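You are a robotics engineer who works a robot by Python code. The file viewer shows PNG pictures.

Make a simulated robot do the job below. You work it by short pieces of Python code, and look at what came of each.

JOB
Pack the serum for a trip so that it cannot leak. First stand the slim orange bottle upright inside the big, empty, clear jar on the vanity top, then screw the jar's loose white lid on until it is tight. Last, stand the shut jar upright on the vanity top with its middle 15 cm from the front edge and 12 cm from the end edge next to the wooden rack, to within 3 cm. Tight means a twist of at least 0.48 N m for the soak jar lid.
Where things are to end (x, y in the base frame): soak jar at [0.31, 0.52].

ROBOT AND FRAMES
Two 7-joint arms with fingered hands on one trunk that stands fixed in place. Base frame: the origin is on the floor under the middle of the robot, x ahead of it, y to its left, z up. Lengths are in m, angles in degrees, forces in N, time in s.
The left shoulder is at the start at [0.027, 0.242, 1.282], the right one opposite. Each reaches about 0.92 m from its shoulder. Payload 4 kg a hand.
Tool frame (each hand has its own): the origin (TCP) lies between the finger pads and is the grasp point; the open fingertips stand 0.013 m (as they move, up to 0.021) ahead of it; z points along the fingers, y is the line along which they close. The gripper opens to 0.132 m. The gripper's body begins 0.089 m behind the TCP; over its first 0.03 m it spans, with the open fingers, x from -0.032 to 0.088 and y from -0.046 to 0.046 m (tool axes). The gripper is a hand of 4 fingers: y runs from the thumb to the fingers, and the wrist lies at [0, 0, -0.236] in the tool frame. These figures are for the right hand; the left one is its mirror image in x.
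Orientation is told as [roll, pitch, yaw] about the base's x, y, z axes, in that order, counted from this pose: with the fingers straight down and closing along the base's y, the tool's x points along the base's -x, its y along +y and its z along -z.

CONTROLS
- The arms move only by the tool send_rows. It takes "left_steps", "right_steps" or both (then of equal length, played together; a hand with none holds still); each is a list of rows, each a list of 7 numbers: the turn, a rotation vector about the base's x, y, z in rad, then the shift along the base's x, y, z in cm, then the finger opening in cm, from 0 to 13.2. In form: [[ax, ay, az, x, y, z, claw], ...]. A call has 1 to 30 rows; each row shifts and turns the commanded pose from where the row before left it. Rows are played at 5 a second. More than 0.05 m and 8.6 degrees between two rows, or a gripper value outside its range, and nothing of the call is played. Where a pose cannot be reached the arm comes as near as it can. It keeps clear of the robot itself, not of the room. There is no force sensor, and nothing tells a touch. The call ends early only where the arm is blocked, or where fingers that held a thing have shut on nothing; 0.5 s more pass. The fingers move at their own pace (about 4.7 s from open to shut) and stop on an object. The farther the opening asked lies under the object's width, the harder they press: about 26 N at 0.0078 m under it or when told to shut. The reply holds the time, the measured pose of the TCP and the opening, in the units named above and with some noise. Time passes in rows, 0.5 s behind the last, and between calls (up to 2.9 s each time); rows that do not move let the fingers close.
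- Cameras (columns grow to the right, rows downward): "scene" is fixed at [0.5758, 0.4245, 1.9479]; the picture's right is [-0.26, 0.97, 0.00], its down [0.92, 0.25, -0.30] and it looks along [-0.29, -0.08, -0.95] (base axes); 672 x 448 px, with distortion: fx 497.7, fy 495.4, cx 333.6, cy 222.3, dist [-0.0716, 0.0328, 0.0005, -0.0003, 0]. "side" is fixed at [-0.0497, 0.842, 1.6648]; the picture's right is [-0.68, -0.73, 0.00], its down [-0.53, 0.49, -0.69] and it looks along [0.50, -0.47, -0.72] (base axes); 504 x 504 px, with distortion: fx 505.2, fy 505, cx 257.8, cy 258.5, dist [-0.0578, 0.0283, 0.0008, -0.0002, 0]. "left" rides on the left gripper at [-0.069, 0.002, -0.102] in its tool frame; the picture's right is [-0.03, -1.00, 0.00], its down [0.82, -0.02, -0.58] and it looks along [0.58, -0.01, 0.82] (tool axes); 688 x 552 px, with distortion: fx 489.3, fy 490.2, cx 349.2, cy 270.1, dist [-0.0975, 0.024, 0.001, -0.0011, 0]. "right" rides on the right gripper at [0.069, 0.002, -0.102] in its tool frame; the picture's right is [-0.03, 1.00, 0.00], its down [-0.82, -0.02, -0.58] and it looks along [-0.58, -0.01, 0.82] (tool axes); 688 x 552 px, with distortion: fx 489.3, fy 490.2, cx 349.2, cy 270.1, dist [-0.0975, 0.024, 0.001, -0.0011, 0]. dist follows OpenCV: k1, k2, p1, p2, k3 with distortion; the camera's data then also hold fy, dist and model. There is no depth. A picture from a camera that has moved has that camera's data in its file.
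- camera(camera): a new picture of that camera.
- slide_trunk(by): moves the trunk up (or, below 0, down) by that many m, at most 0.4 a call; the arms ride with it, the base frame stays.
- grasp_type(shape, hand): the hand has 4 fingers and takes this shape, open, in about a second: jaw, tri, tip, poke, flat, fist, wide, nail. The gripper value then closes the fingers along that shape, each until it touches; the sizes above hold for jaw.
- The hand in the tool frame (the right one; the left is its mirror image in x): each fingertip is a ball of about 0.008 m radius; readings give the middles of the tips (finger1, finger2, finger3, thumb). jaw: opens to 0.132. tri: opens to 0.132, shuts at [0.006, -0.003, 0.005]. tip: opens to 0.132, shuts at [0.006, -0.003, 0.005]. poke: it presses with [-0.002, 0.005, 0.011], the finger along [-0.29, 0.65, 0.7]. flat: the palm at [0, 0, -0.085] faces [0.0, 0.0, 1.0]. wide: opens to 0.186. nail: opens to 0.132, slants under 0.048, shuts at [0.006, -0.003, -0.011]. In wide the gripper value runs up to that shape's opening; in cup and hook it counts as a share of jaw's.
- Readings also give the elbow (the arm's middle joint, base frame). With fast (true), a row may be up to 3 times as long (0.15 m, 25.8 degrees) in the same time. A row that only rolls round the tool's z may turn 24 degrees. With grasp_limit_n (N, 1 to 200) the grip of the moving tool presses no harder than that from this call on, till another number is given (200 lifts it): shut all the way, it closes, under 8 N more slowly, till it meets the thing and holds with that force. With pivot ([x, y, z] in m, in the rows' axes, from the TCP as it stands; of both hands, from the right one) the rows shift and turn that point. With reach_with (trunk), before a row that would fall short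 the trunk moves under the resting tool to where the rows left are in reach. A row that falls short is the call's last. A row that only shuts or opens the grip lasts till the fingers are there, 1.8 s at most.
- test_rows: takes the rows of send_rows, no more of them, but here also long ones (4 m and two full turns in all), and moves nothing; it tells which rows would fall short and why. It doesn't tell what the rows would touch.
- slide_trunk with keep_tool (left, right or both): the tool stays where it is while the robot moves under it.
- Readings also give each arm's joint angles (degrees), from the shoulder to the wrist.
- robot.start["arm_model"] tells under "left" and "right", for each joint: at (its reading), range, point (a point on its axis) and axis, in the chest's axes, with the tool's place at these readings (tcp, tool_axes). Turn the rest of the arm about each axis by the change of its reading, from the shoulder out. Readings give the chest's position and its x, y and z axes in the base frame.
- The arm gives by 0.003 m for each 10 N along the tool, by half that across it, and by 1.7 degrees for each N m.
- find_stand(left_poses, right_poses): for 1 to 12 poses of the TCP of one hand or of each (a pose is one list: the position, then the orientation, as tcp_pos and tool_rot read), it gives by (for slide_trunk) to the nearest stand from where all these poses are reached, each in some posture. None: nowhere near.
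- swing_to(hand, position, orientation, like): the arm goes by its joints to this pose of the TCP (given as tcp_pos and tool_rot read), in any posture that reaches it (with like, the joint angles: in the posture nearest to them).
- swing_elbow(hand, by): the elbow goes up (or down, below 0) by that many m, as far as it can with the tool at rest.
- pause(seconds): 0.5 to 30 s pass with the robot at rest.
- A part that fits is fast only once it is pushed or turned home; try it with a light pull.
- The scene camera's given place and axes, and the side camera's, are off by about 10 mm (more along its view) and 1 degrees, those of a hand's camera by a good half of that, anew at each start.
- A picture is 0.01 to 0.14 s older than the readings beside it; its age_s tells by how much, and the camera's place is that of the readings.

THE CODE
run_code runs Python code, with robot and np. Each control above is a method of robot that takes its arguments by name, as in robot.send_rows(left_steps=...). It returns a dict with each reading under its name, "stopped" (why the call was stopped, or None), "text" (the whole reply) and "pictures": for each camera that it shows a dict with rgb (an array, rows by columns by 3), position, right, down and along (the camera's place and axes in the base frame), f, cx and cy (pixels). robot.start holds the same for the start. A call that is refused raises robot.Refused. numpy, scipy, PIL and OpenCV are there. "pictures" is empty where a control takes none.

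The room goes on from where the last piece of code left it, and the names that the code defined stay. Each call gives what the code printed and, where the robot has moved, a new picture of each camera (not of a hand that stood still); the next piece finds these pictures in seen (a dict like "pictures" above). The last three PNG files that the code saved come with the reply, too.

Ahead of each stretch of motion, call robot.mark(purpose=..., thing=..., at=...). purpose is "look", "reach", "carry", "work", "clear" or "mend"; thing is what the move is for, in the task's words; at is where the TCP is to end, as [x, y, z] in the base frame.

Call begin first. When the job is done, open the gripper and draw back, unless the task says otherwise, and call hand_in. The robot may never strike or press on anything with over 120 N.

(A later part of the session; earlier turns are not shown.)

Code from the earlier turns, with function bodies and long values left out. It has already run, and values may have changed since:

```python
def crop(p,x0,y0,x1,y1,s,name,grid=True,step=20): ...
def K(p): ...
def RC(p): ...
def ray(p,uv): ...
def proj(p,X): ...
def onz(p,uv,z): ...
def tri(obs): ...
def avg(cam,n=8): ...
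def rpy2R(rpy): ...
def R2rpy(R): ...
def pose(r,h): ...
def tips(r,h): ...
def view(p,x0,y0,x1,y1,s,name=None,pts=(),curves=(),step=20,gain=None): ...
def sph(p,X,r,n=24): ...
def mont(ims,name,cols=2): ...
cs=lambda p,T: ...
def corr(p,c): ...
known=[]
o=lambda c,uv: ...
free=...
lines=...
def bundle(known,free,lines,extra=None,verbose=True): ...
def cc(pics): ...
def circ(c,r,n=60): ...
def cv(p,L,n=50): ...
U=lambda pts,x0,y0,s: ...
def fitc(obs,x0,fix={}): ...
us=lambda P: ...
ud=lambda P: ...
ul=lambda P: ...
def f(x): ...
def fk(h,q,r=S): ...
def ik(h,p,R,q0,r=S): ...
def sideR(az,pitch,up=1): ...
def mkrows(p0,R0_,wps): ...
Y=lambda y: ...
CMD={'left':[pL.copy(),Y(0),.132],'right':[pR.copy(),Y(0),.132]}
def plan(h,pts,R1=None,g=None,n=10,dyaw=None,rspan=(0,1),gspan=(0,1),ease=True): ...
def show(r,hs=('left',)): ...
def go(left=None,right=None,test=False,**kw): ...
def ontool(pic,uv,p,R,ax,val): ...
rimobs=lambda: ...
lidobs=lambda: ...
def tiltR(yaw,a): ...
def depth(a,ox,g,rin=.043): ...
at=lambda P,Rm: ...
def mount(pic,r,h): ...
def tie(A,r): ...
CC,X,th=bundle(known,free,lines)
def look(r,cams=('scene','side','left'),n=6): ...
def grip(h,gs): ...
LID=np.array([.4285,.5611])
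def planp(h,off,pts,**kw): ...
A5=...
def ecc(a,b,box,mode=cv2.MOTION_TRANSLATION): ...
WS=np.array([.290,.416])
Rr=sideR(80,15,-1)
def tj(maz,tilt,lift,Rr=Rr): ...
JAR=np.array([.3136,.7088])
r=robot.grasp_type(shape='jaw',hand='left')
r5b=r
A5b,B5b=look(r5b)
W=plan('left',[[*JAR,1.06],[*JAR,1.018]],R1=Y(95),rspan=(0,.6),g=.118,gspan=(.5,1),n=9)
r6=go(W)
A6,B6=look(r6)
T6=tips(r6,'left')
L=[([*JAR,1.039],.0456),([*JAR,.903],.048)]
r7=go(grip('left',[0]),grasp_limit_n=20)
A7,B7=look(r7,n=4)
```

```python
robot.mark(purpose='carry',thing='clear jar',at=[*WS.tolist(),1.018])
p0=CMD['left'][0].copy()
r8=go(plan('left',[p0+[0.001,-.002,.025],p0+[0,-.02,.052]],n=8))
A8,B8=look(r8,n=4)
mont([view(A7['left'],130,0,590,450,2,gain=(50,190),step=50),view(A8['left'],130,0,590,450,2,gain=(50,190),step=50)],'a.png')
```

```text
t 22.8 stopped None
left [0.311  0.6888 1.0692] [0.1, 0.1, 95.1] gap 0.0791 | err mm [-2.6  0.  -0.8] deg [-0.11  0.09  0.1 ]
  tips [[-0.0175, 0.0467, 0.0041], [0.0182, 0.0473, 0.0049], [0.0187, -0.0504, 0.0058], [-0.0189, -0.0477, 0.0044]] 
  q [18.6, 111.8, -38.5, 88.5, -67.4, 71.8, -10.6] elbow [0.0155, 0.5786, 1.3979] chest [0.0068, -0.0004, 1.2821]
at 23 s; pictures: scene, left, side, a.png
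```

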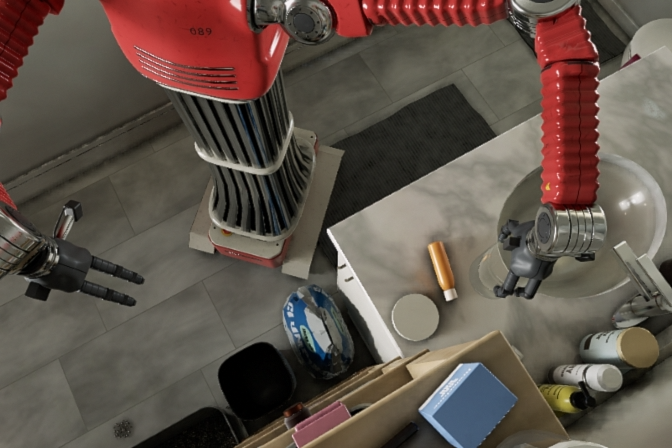

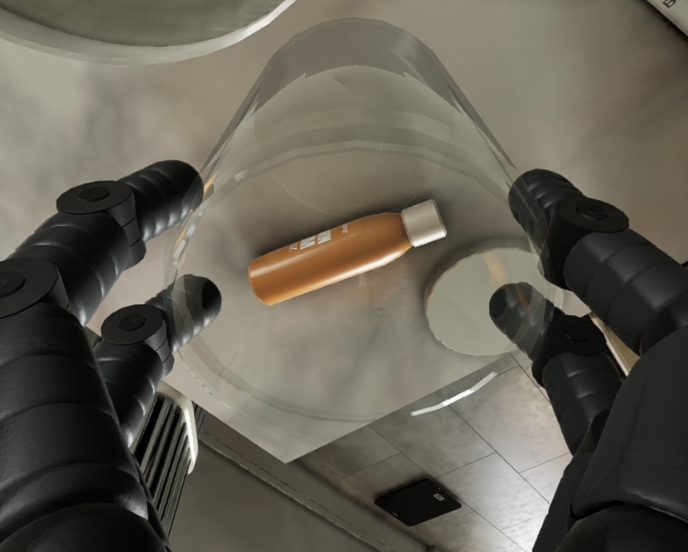

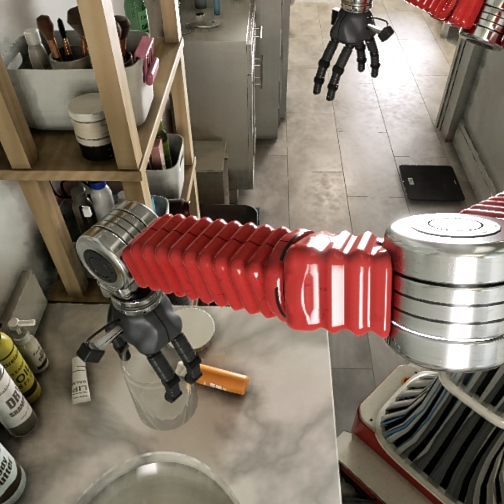

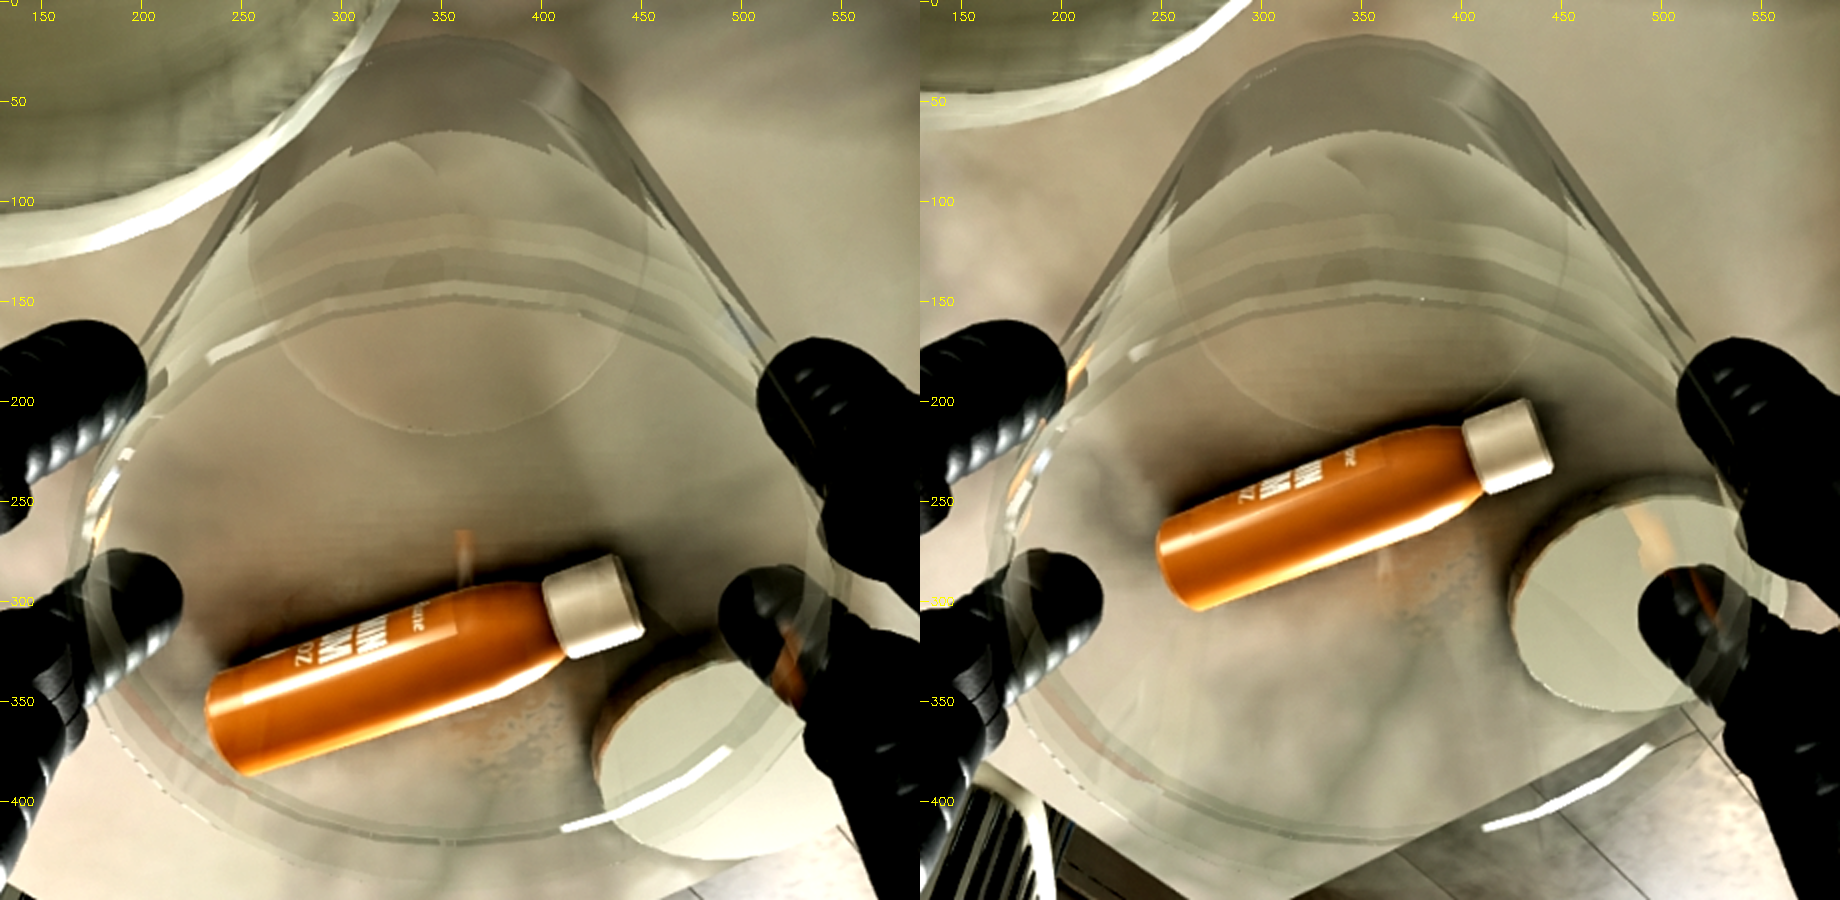

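```python
W=plan('left',[[.305,.60,1.073],[.296,.49,1.062],[.2905,.422,1.035],[*WS,1.0168]],dyaw=-35,n=22)
if go(W,test=True):
    r9=go(W)
    A9,B9=look(r9,n=4)
    mont([view(A7['left'],130,0,590,450,2,gain=(50,190),step=50),view(A9['left'],130,0,590,450,2,gain=(50,190),step=50)],'a.png')
```

```text
every row is in reach
left fingertips at the last pose, as now bent (base frame): [[0.258, 0.456, 1.012], [0.24, 0.425, 1.012], [0.324, 0.376, 1.012], [0.34, 0.409, 1.012]]
t 27.7 stopped None
left [0.2894 0.4163 1.0169] [0.1, 0.1, 60.0] gap 0.079 | err mm [-0.6  0.3  0.1] deg [-0.04  0.14 -0.  ]
  tips [[-0.0175, 0.0467, 0.0041], [0.0182, 0.0473, 0.0049], [0.0187, -0.0504, 0.0058], [-0.0189, -0.0477, 0.0044]] 
  q [11.3, 107.8, -25.5, 135.4, -87.8, 67.1, 9.5] elbow [0.0359, 0.5832, 1.3821] chest [0.0067, -0.0006, 1.2826]
at 28 s; pictures: scene, left, side, a.png
```

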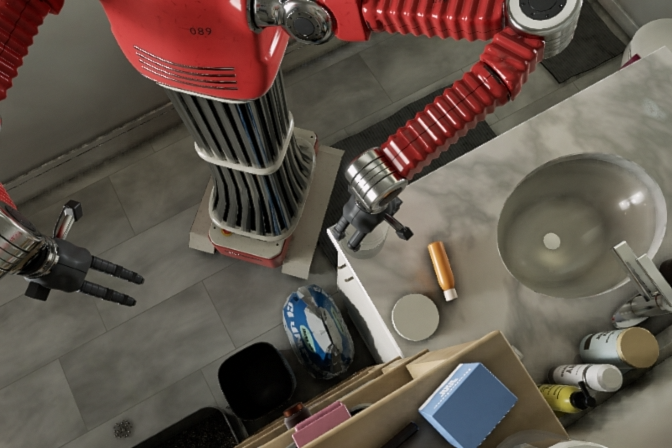

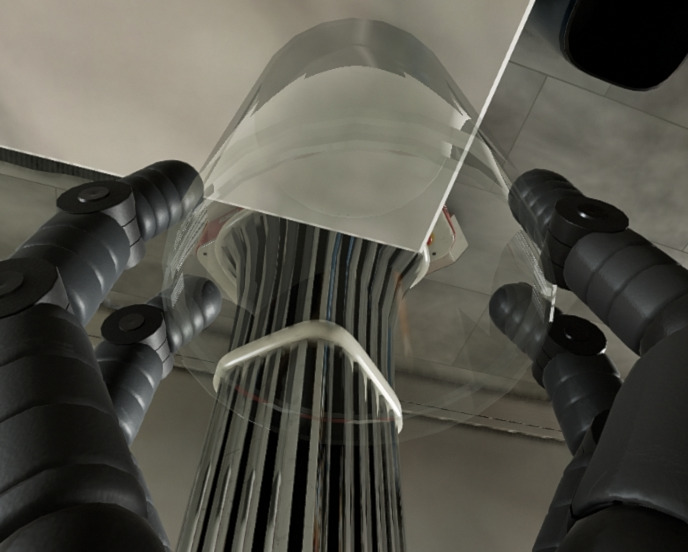

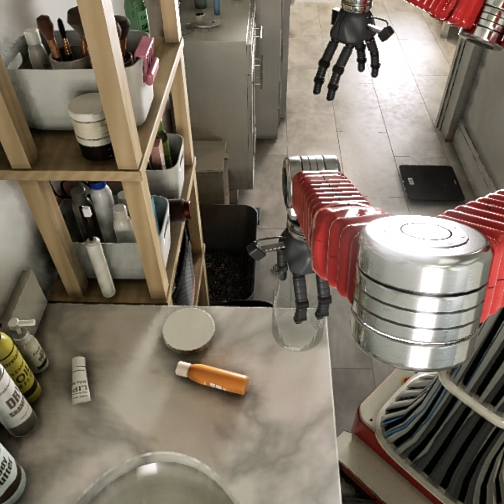

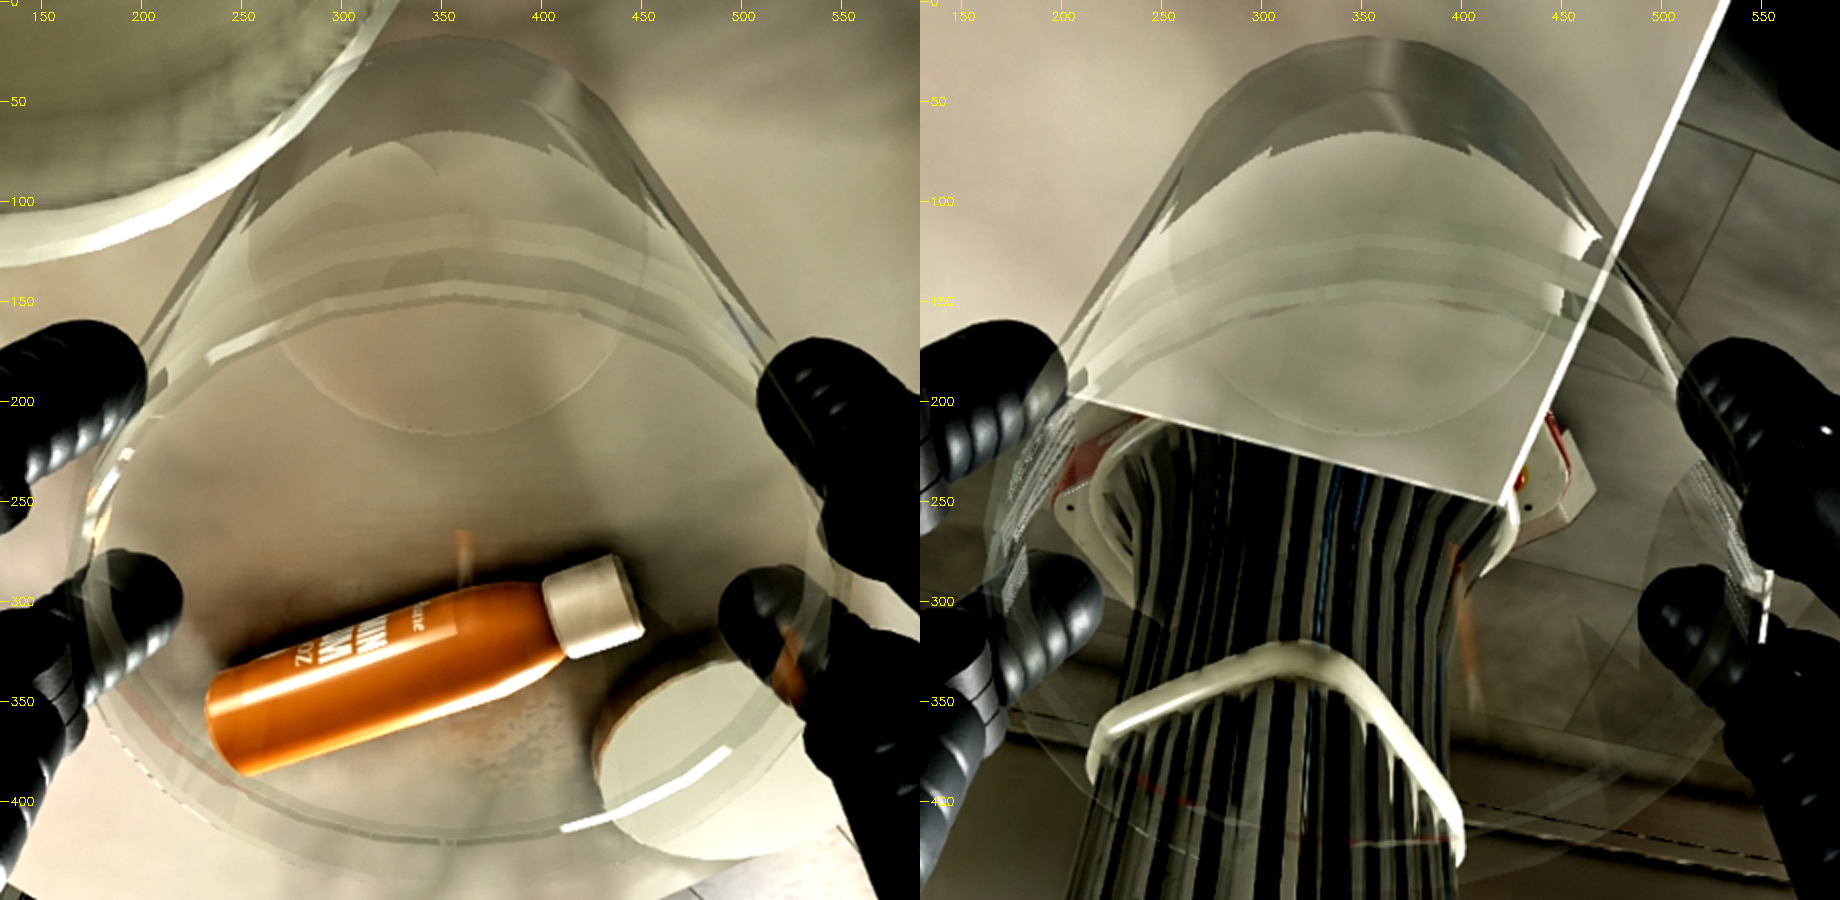

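```python
free['corner']+=[('left',A5b['left'],(263.3,313)),('left',A6['left'],(278.5,524.5)),('left',A9['left'],(422,252.3))]
free['bc']=[('scene',A5['scene'],U((577,673),380,215,8)),('left',A5b['left'],(426,116.8)),('side',A5['side'],U((180,275),160,340,10)),('left',A6['left'],(445,296))]
import io,contextlib
with contextlib.redirect_stdout(io.StringIO()): CC,X,th=bundle(known,free,lines)
print({k:X[k] for k in('corner','bc','cap','lid')},CC)
B5=cc(A5);Bc=X['bc'];Bb=onz(B5['scene'],U((438,232),380,215,8),Bc[2]);ba=(Bc-Bb)/np.linalg.norm(Bc-Bb);byaw=np.degrees(np.arctan2(ba[1],ba[0]));print(Bb,byaw)
PG=Bc-ba*.028+[0,0,.005]
p0=CMD['left'][0].copy()
robot.mark(purpose='clear',thing='clear jar',at=(p0+[0,0,.05]).tolist())
r=go(grip('left',[.112]))
if r['left_finger_gap']>.1:
    robot.mark(purpose='mend',thing='slim orange bottle',at=PG.tolist())
    W=plan('left',[p0+[0,.001,.04],p0+[.008,.03,.062],[.325,.53,1.06],[*PG[:2],.99],[*PG[:2],.965]],dyaw=byaw-60,rspan=(.2,.9),g=.055,gspan=(.3,.9),n=20)
    print([np.round(w[0],3) for w in W[:12]])
    if go(W,test=True):
        r10=go(W); A10,B10=look(r10); T10=tips(r10,'left')
        def ring(c,a,r,n=24):
            u=np.cross(a,[0.1,0.2,1]);u/=np.linalg.norm(u);v=np.cross(a,u);t=np.linspace(0,2*np.pi,n,endpoint=False);return c+r*(np.outer(np.cos(t),u)+np.outer(np.sin(t),v))
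        def botc(p,Bc,ba): return [proj(p,ring(Bc-ba*s,ba,r)) for s,r in[(0,.0105),(.022,.012),(.042,.016),(.124,.016)]]
        view(B10['left'],150,0,560,552,2.5,'a.png',curves=botc(B10['left'],Bc,ba)+cs(B10['left'],T10),step=50)
        L=[([*WS,1.039],.0456),([*WS,.903],.047)]
        mont([view(B10['scene'],320,190,420,290,8,curves=cv(B10['scene'],L,30),step=10),view(B10['side'],250,240,360,360,7,curves=cv(B10['side'],L,30),step=10)],'b.png')
```

```text
{'corner': array([0.289 , 0.335 , 0.9015]), 'bc': array([0.3733, 0.6272, 0.9175]), 'cap': array([0.2613, 0.6086, 1.0289]), 'lid': array([0.4282, 0.5612, 0.9121])} {'scene': array([-0.0115, -0.0006, -0.0053,  0.0019,  0.0012, -0.0049]), 'side': array([-0.0021,  0.0078,  0.0079,  0.0029, -0.0033, -0.0175]), 'left': array([ 0.0043, -0.0003, -0.0026, -0.0004,  0.0004, -0.009 ]), 'right': array([-0.011 ,  0.0043, -0.0003, -0.007 , -0.0023,  0.0082])}
[0.2664 0.5673 0.9175] 29.299583190928725
t 29.4 stopped None
left [0.2895 0.4153 1.0167] [0.1, 0.1, 60.0] gap 0.1125 | err mm [-0.5 -0.7 -0.1] deg [-0.04  0.14 -0.  ]
  tips [[-0.0188, 0.0643, 0.0059], [0.0176, 0.0646, 0.005], [0.0184, -0.0632, 0.0047], [-0.019, -0.0653, 0.0053]] 
  q [11.1, 107.6, -25.5, 135.4, -88.1, 67.2, 9.6] elbow [0.0368, 0.5839, 1.3816] chest [0.0067, -0.0006, 1.2825]
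[array([0.29 , 0.416, 1.019]), array([0.29 , 0.416, 1.027]), array([0.29 , 0.416, 1.038]), array([0.29 , 0.417, 1.05 ]), array([0.291, 0.419, 1.063]), array([0.295, 0.435, 1.076]), array([0.3  , 0.453, 1.079]), array([0.306, 0.473, 1.076]), array([0.314, 0.495, 1.071]), array([0.321, 0.516, 1.065]), array([0.327, 0.536, 1.058]), array([0.333, 0.558, 1.048])]
every row is in reach
left fingertips at the last pose, as now bent (base frame): [[0.333, 0.679, 0.959], [0.301, 0.661, 0.96], [0.364, 0.55, 0.96], [0.397, 0.567, 0.96]]
t 33.7 stopped None
left [0.3487 0.6145 0.9646] [0.3, 0.1, 29.5] gap 0.0553 | err mm [-0.2  1.  -0.4] deg [0.21 0.23 0.2 ]
  tips [[-0.0171, 0.0352, 0.0051], [0.0183, 0.0345, 0.0057], [0.0176, -0.0353, 0.0055], [-0.0186, -0.0357, 0.0051]] 
  q [15.3, 98.5, -35.1, 97.0, -84.2, 68.3, -58.2] elbow [0.0411, 0.5933, 1.3228] chest [0.0067, -0.0005, 1.2825]
at 34 s; pictures: scene, left, side, a.png, b.png
```

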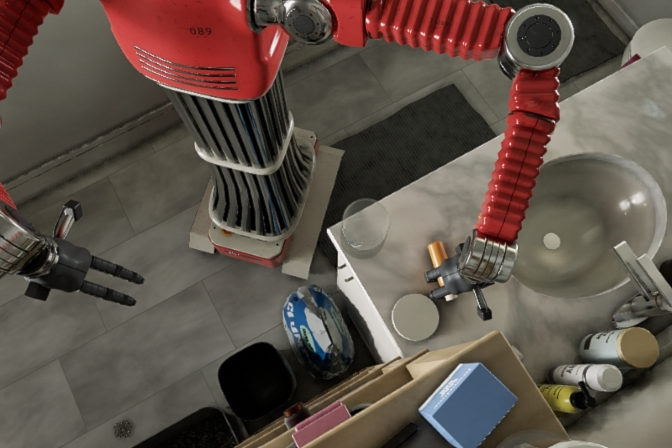

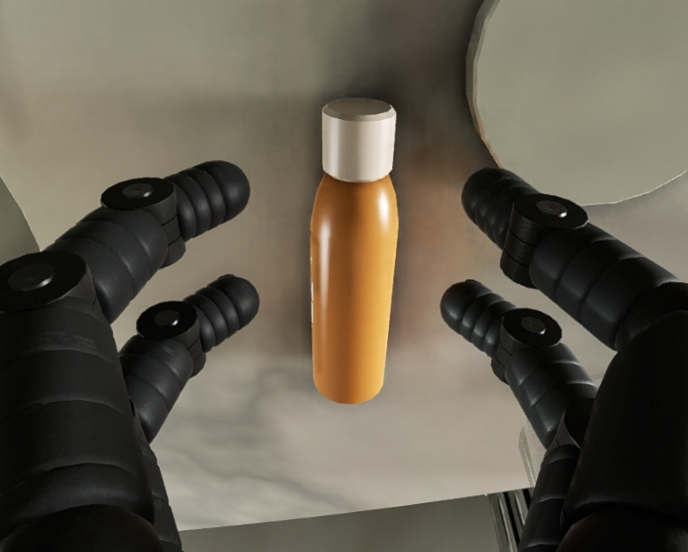

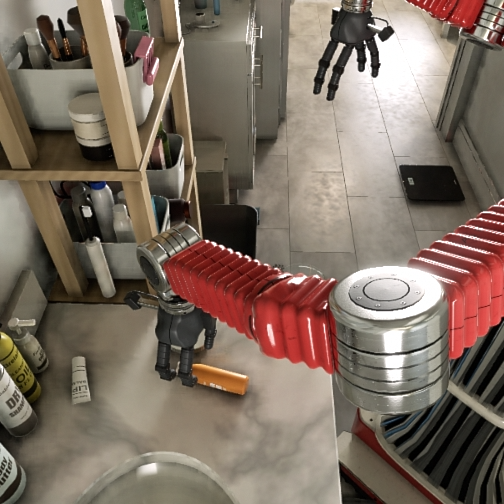

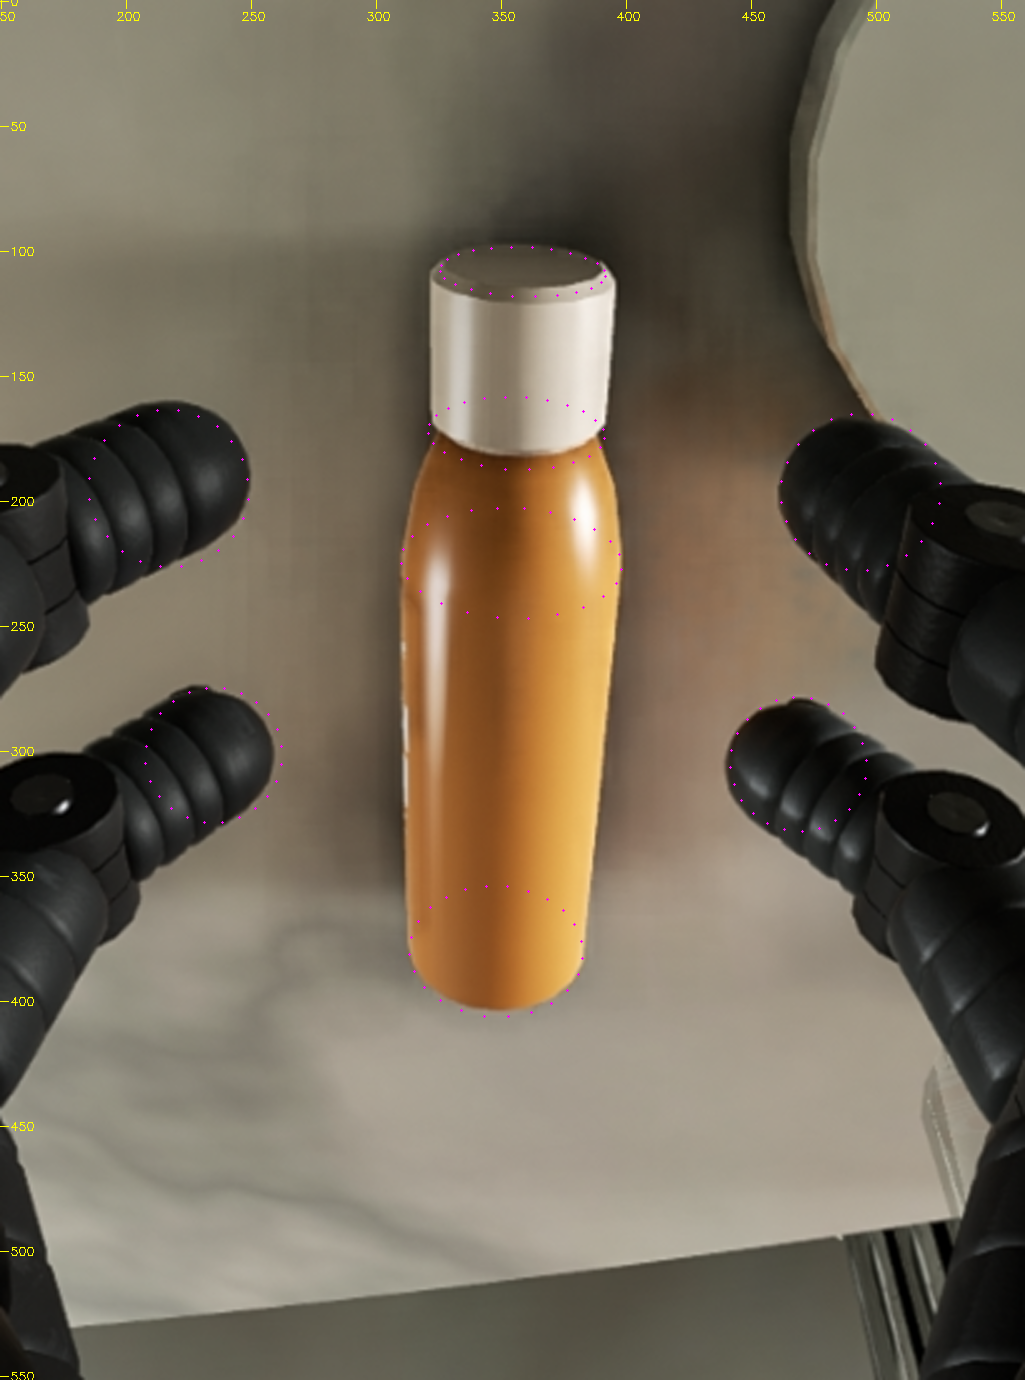

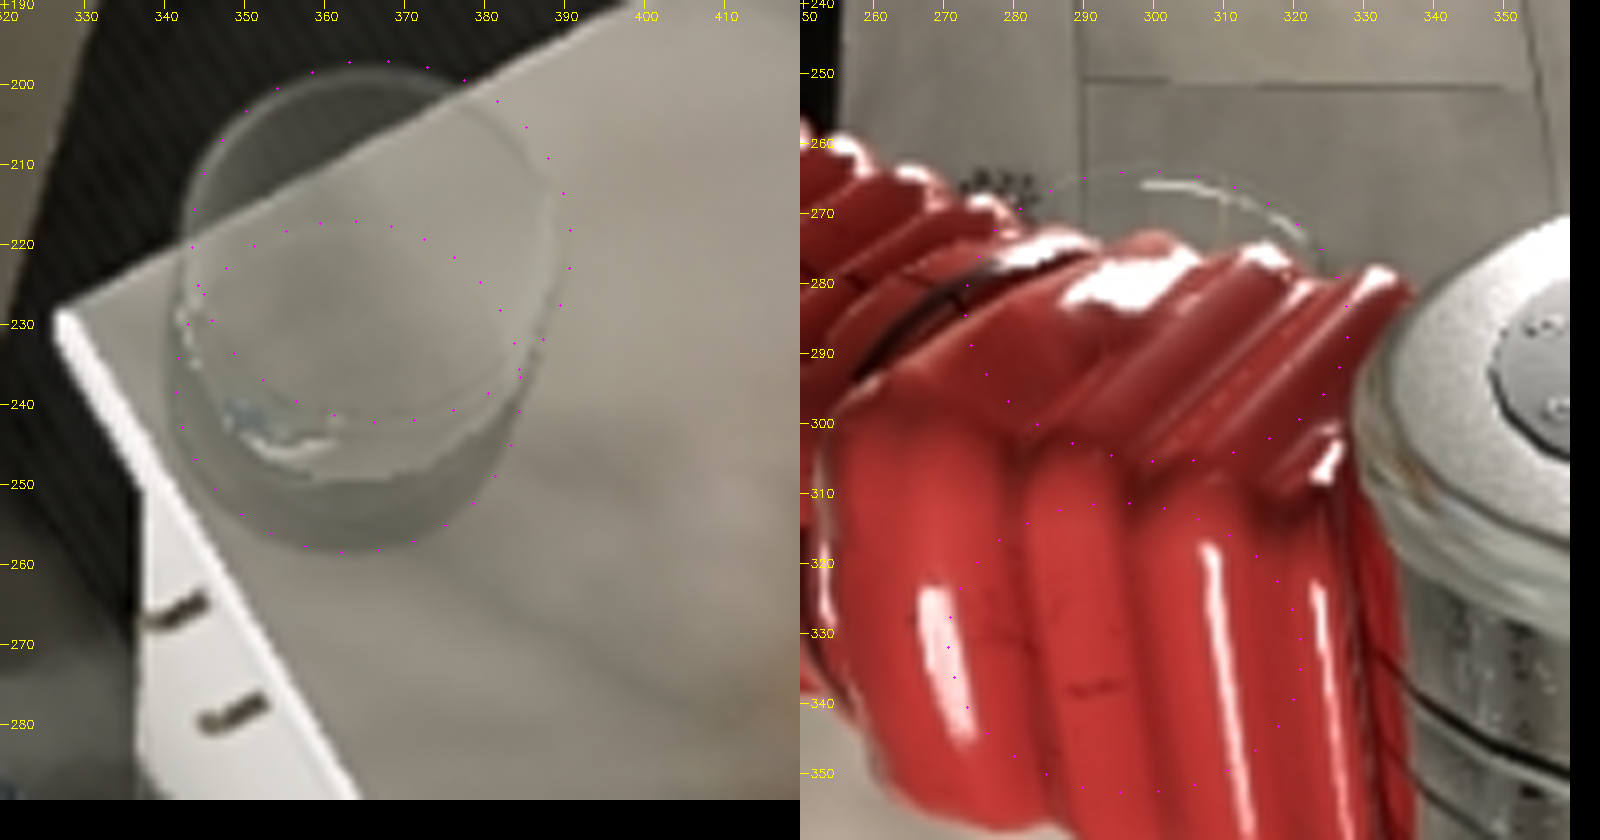

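```python
W=plan('left',[PG+[0.0002,-.0005,-.0003]],g=.043,gspan=(0,.5),n=6)
r=go(W)
r11=go(grip('left',[0]),grasp_limit_n=10)
A11,B11=look(r11); T11=tips(r11,'left'); print(T11)
view(B11['left'],150,100,560,552,3,'a.png',curves=botc(B11['left'],Bc,ba)+cs(B11['left'],T11),step=50)
```

```text
t 35.4 stopped None
left [0.3471 0.6144 0.9239] [0.3, 0.0, 29.4] gap 0.0434 | err mm [-2.   1.4  1.7] deg [0.26 0.15 0.1 ]
  tips [[-0.0179, 0.029, 0.0047], [0.0173, 0.0286, 0.0051], [0.0181, -0.0295, 0.005], [-0.0187, -0.0286, 0.0053]] 
  q [13.3, 94.6, -36.5, 95.3, -87.8, 65.2, -57.6] elbow [0.0487, 0.5972, 1.2981] chest [0.0068, -0.0006, 1.2825]
t 37.0 stopped None
left [0.347  0.6145 0.9238] [0.3, -0.1, 29.4] gap 0.0221 | err mm [-2.1  1.5  1.6] deg [0.31 0.06 0.1 ]
  tips [[-0.0181, 0.0175, 0.0053], [0.0177, 0.0209, 0.0049], [0.0184, -0.0189, 0.0046], [-0.0176, -0.0153, 0.0046]] 
  q [13.3, 94.7, -36.6, 95.4, -87.7, 65.1, -57.6] elbow [0.0487, 0.5972, 1.2981] chest [0.0068, -0.0006, 1.2825]
[[0.3542 0.6387 0.9186]
 [0.3213 0.624  0.919 ]
 [0.3402 0.589  0.9191]
 [0.3698 0.6098 0.9192]]
at 37 s; pictures: scene, left, side, a.png
```

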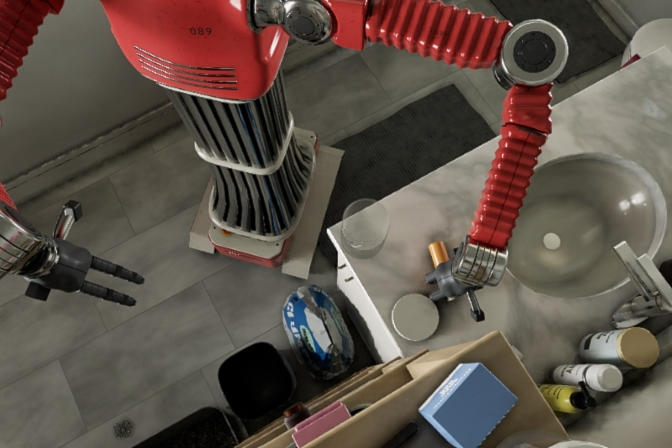

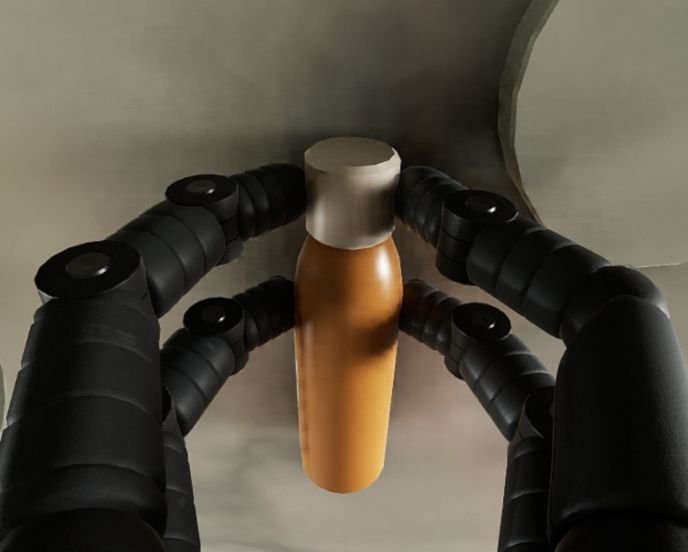

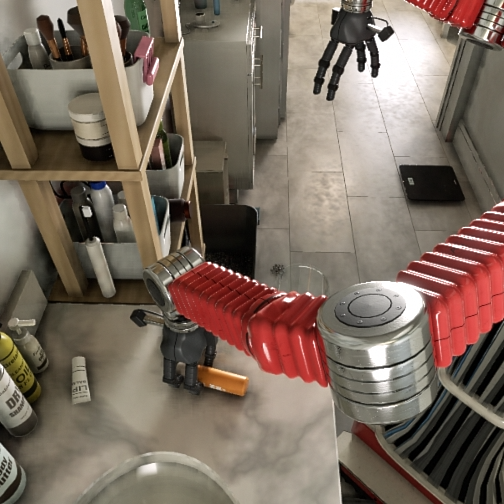

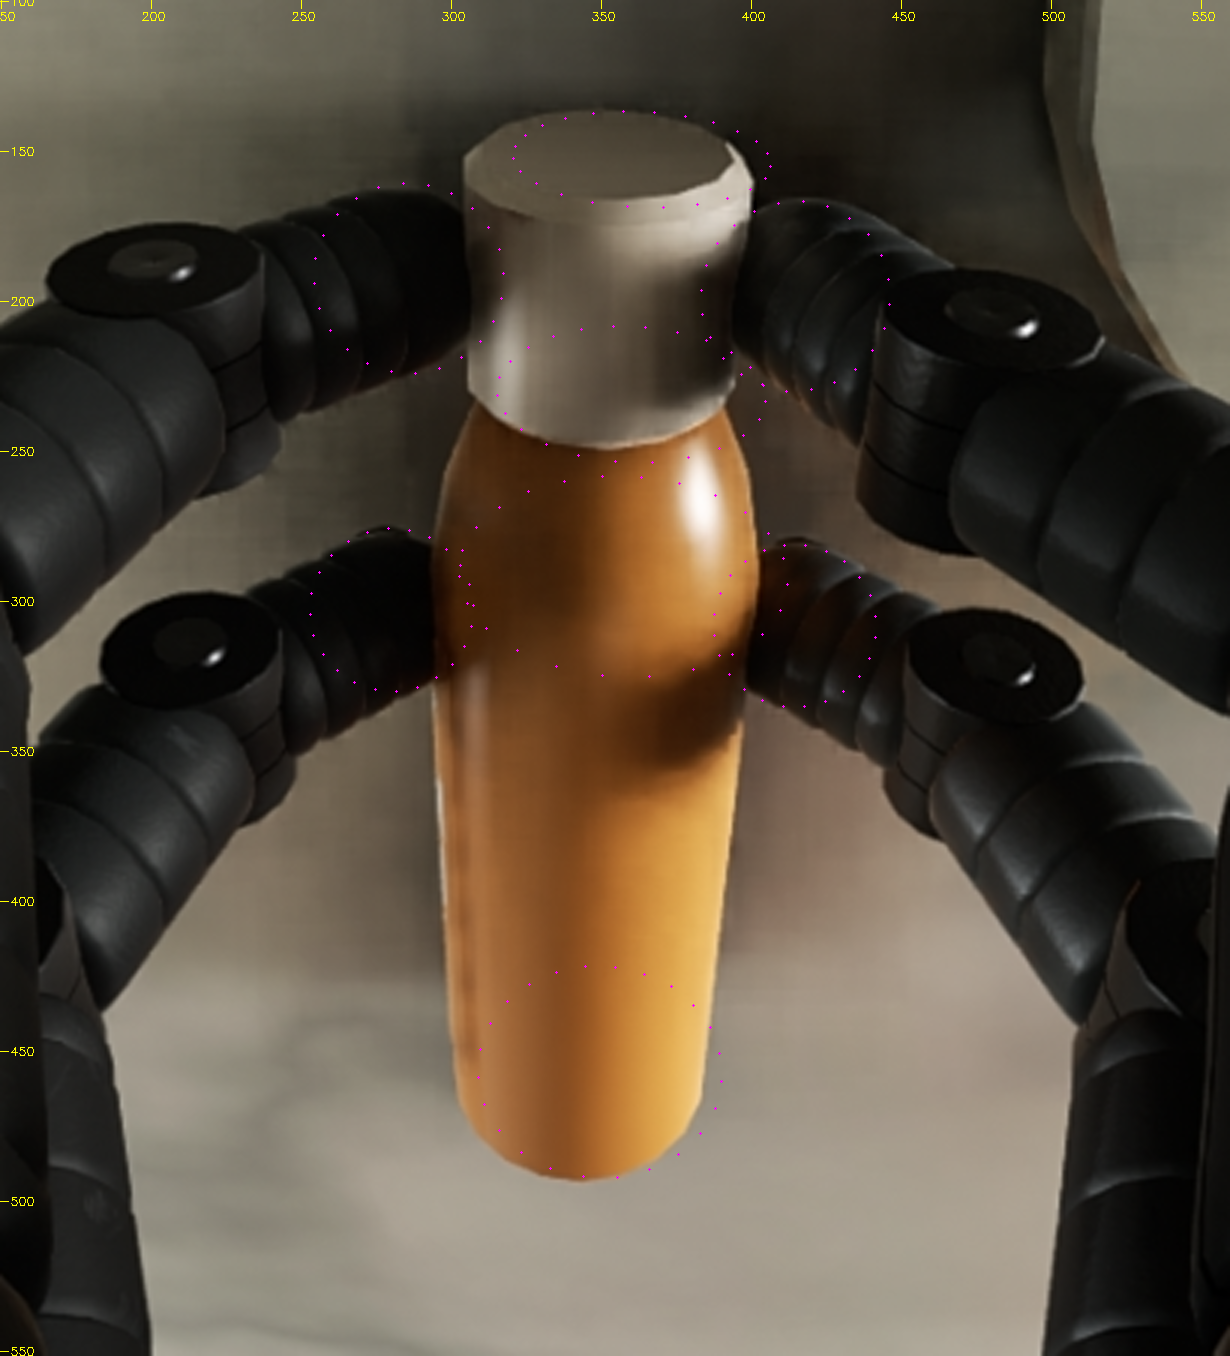

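```python
robot.mark(purpose='mend',thing='slim orange bottle',at=(CMD['left'][0]+[0,0,.015]).tolist())
r12=go(plan('left',[CMD['left'][0]+[0,0,.015]],n=4)); A12,B12=look(r12,('left',))
WS=np.array([.290,.415]); piv=np.r_[WS,.974]; hz=np.r_[Rr[:2,2],0]; hz/=np.linalg.norm(hz); pr=piv-hz*.003
W=plan('right',[[.40,.16,1.09],pr-Rr[:,2]*.12+[.008,0,.0],pr-Rr[:,2]*.075],R1=Rr,rspan=(0,.85),n=24)
for p,R,g in W[::2]: print(np.round(p,3),np.round(p-.236*R[:,2],3),round(min(np.linalg.norm((p+R@[x,y,.013])[:2]-WS) for x in(-.026,.026) for y in np.linspace(-.08,.08,9)),3))
ok=go(right=W,test=True)
print(robot.test_rows(right_steps=mkrows(*CMD['right'][:2],W+[(pr,Rr,.132)]))['text'])
for n,box in[('cap',(295,130,410,260)),('end',(290,440,400,505)),('f1',(160,165,240,215))]: print(n,ecc(A11['left'],A12['left'],box)[1][:,2])
```

```text
t 38.1 stopped None
left [0.3484 0.6152 0.9366] [0.3, -0.1, 29.4] gap 0.0221 | err mm [-0.7  2.2 -0.6] deg [0.31 0.06 0.1 ]
  tips [[-0.0181, 0.0175, 0.0053], [0.0177, 0.0209, 0.0049], [0.0184, -0.0189, 0.0046], [-0.0176, -0.0153, 0.0046]] 
  q [13.9, 95.8, -35.9, 95.7, -86.6, 66.2, -57.9] elbow [0.0487, 0.5955, 1.3079] chest [0.0068, -0.0006, 1.2825]
[0.542 0.016 1.171] [0.535 0.01  1.406] 0.39
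[0.53  0.028 1.164] [0.505 0.004 1.398] 0.372
[0.508 0.049 1.153] [0.464 0.002 1.38 ] 0.342
[0.48  0.078 1.137] [0.417 0.001 1.352] 0.303
[0.446 0.112 1.118] [0.37  0.004 1.313] 0.261
[0.41  0.15  1.096] [0.327 0.01  1.267] 0.21
[0.369 0.188 1.072] [0.288 0.019 1.216] 0.165
[0.325 0.224 1.046] [0.252 0.032 1.163] 0.138
[0.292 0.258 1.024] [0.231 0.049 1.115] 0.126
[0.278 0.291 1.008] [0.23  0.071 1.079] 0.103
[0.277 0.32  0.998] [0.237 0.096 1.059] 0.076
[0.277 0.338 0.994] [0.237 0.114 1.055] 0.059
every row is in reach
right fingertips at the last pose, as now bent (base frame): [[0.203, 0.353, 0.976], [0.205, 0.362, 1.01], [0.351, 0.337, 1.01], [0.349, 0.328, 0.976]]
every row is in reach
right fingertips at the last pose, as now bent (base frame): [[0.216, 0.425, 0.956], [0.218, 0.434, 0.991], [0.363, 0.408, 0.991], [0.362, 0.399, 0.956]]
cap [0.5257 0.1047]
end [ 0.1088 -0.0629]
f1 [0.1456 0.1468]
at 38 s; pictures: scene, left, side
```

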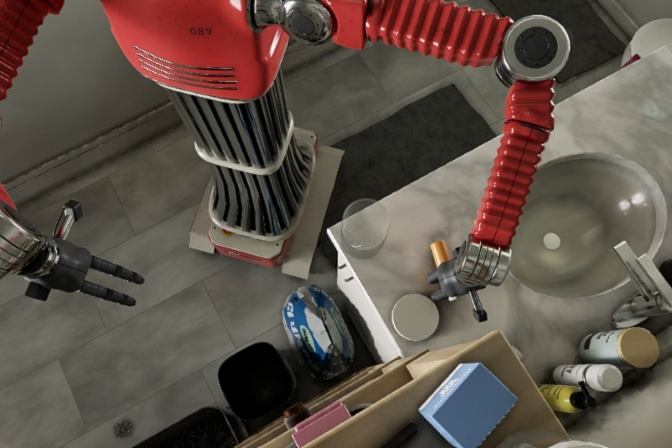

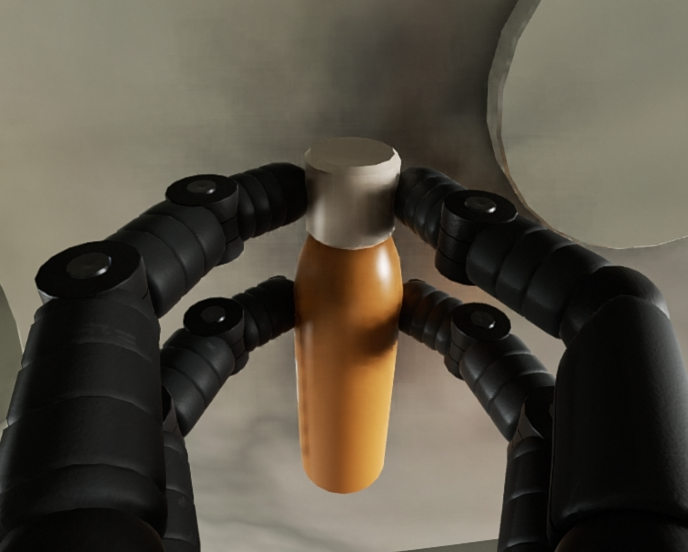

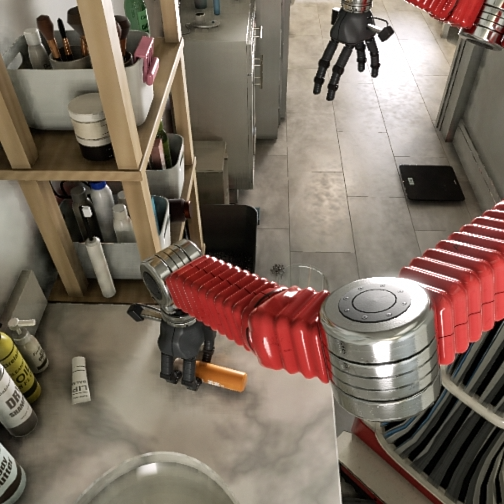

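```python
robot.mark(purpose='reach',thing='clear jar',at=pr.tolist())
r13=go(right=W); show(r13)
A13,B13=look(r13,('scene','side','left','right'))
for n,box in[('cap',(295,130,410,260)),('end',(290,440,400,505)),('f1',(160,165,240,215))]: print(n,ecc(A12['left'],A13['left'],box)[1][:,2])
L=[([*WS,1.039],.0456),([*WS,.903],.047)];T13=tips(r13,'right')
view(B13['right'],0,0,688,552,2,'a.png',curves=cv(B13['right'],L,60)+cs(B13['right'],T13),step=50,pts=[proj(B13['right'],X['corner'])])
view(B13['scene'],250,160,420,290,7,'b.png',curves=cv(B13['scene'],L,30)+cs(B13['scene'],T13),step=10)
```

```text
t 44.0 stopped None
right [0.2765 0.3396 0.995 ] [-0.2, -75.1, 80.2] gap 0.1319 | err mm [-0.4 -1.1  1.6] deg [ 0.09 -0.07  0.01]
  tips [[0.0178, 0.0742, 0.0051], [-0.0178, 0.0739, 0.0049], [-0.0179, -0.0735, 0.0048], [0.0182, -0.0738, 0.005]] 
  q [50.4, -0.5, -95.3, 103.2, -0.5, -30.9, -38.5] elbow [0.2898, -0.2096, 1.049] chest [0.0066, -0.0005, 1.2821]
t 44.0 stopped None
left [0.3498 0.6149 0.9376] [0.3, -0.1, 29.4] gap 0.0216 | err mm [0.7 1.9 0.4] deg [0.31 0.06 0.1 ]
  tips [[-0.0181, 0.0175, 0.0053], [0.0179, 0.02, 0.0041], [0.0184, -0.0189, 0.0046], [-0.0194, -0.0155, 0.0049]] 
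  q [13.9, 95.6, -35.8, 95.6, -86.7, 66.4, -57.9] elbow [0.0455, 0.5971, 1.3019] chest [0.0066, -0.0005, 1.2821]
cap [-0.1156 -0.5709]
end [ 2.4342 -2.8638]
f1 [ 0.0438 -0.0274]
at 44 s; pictures: scene, right, side, a.png, b.png
```

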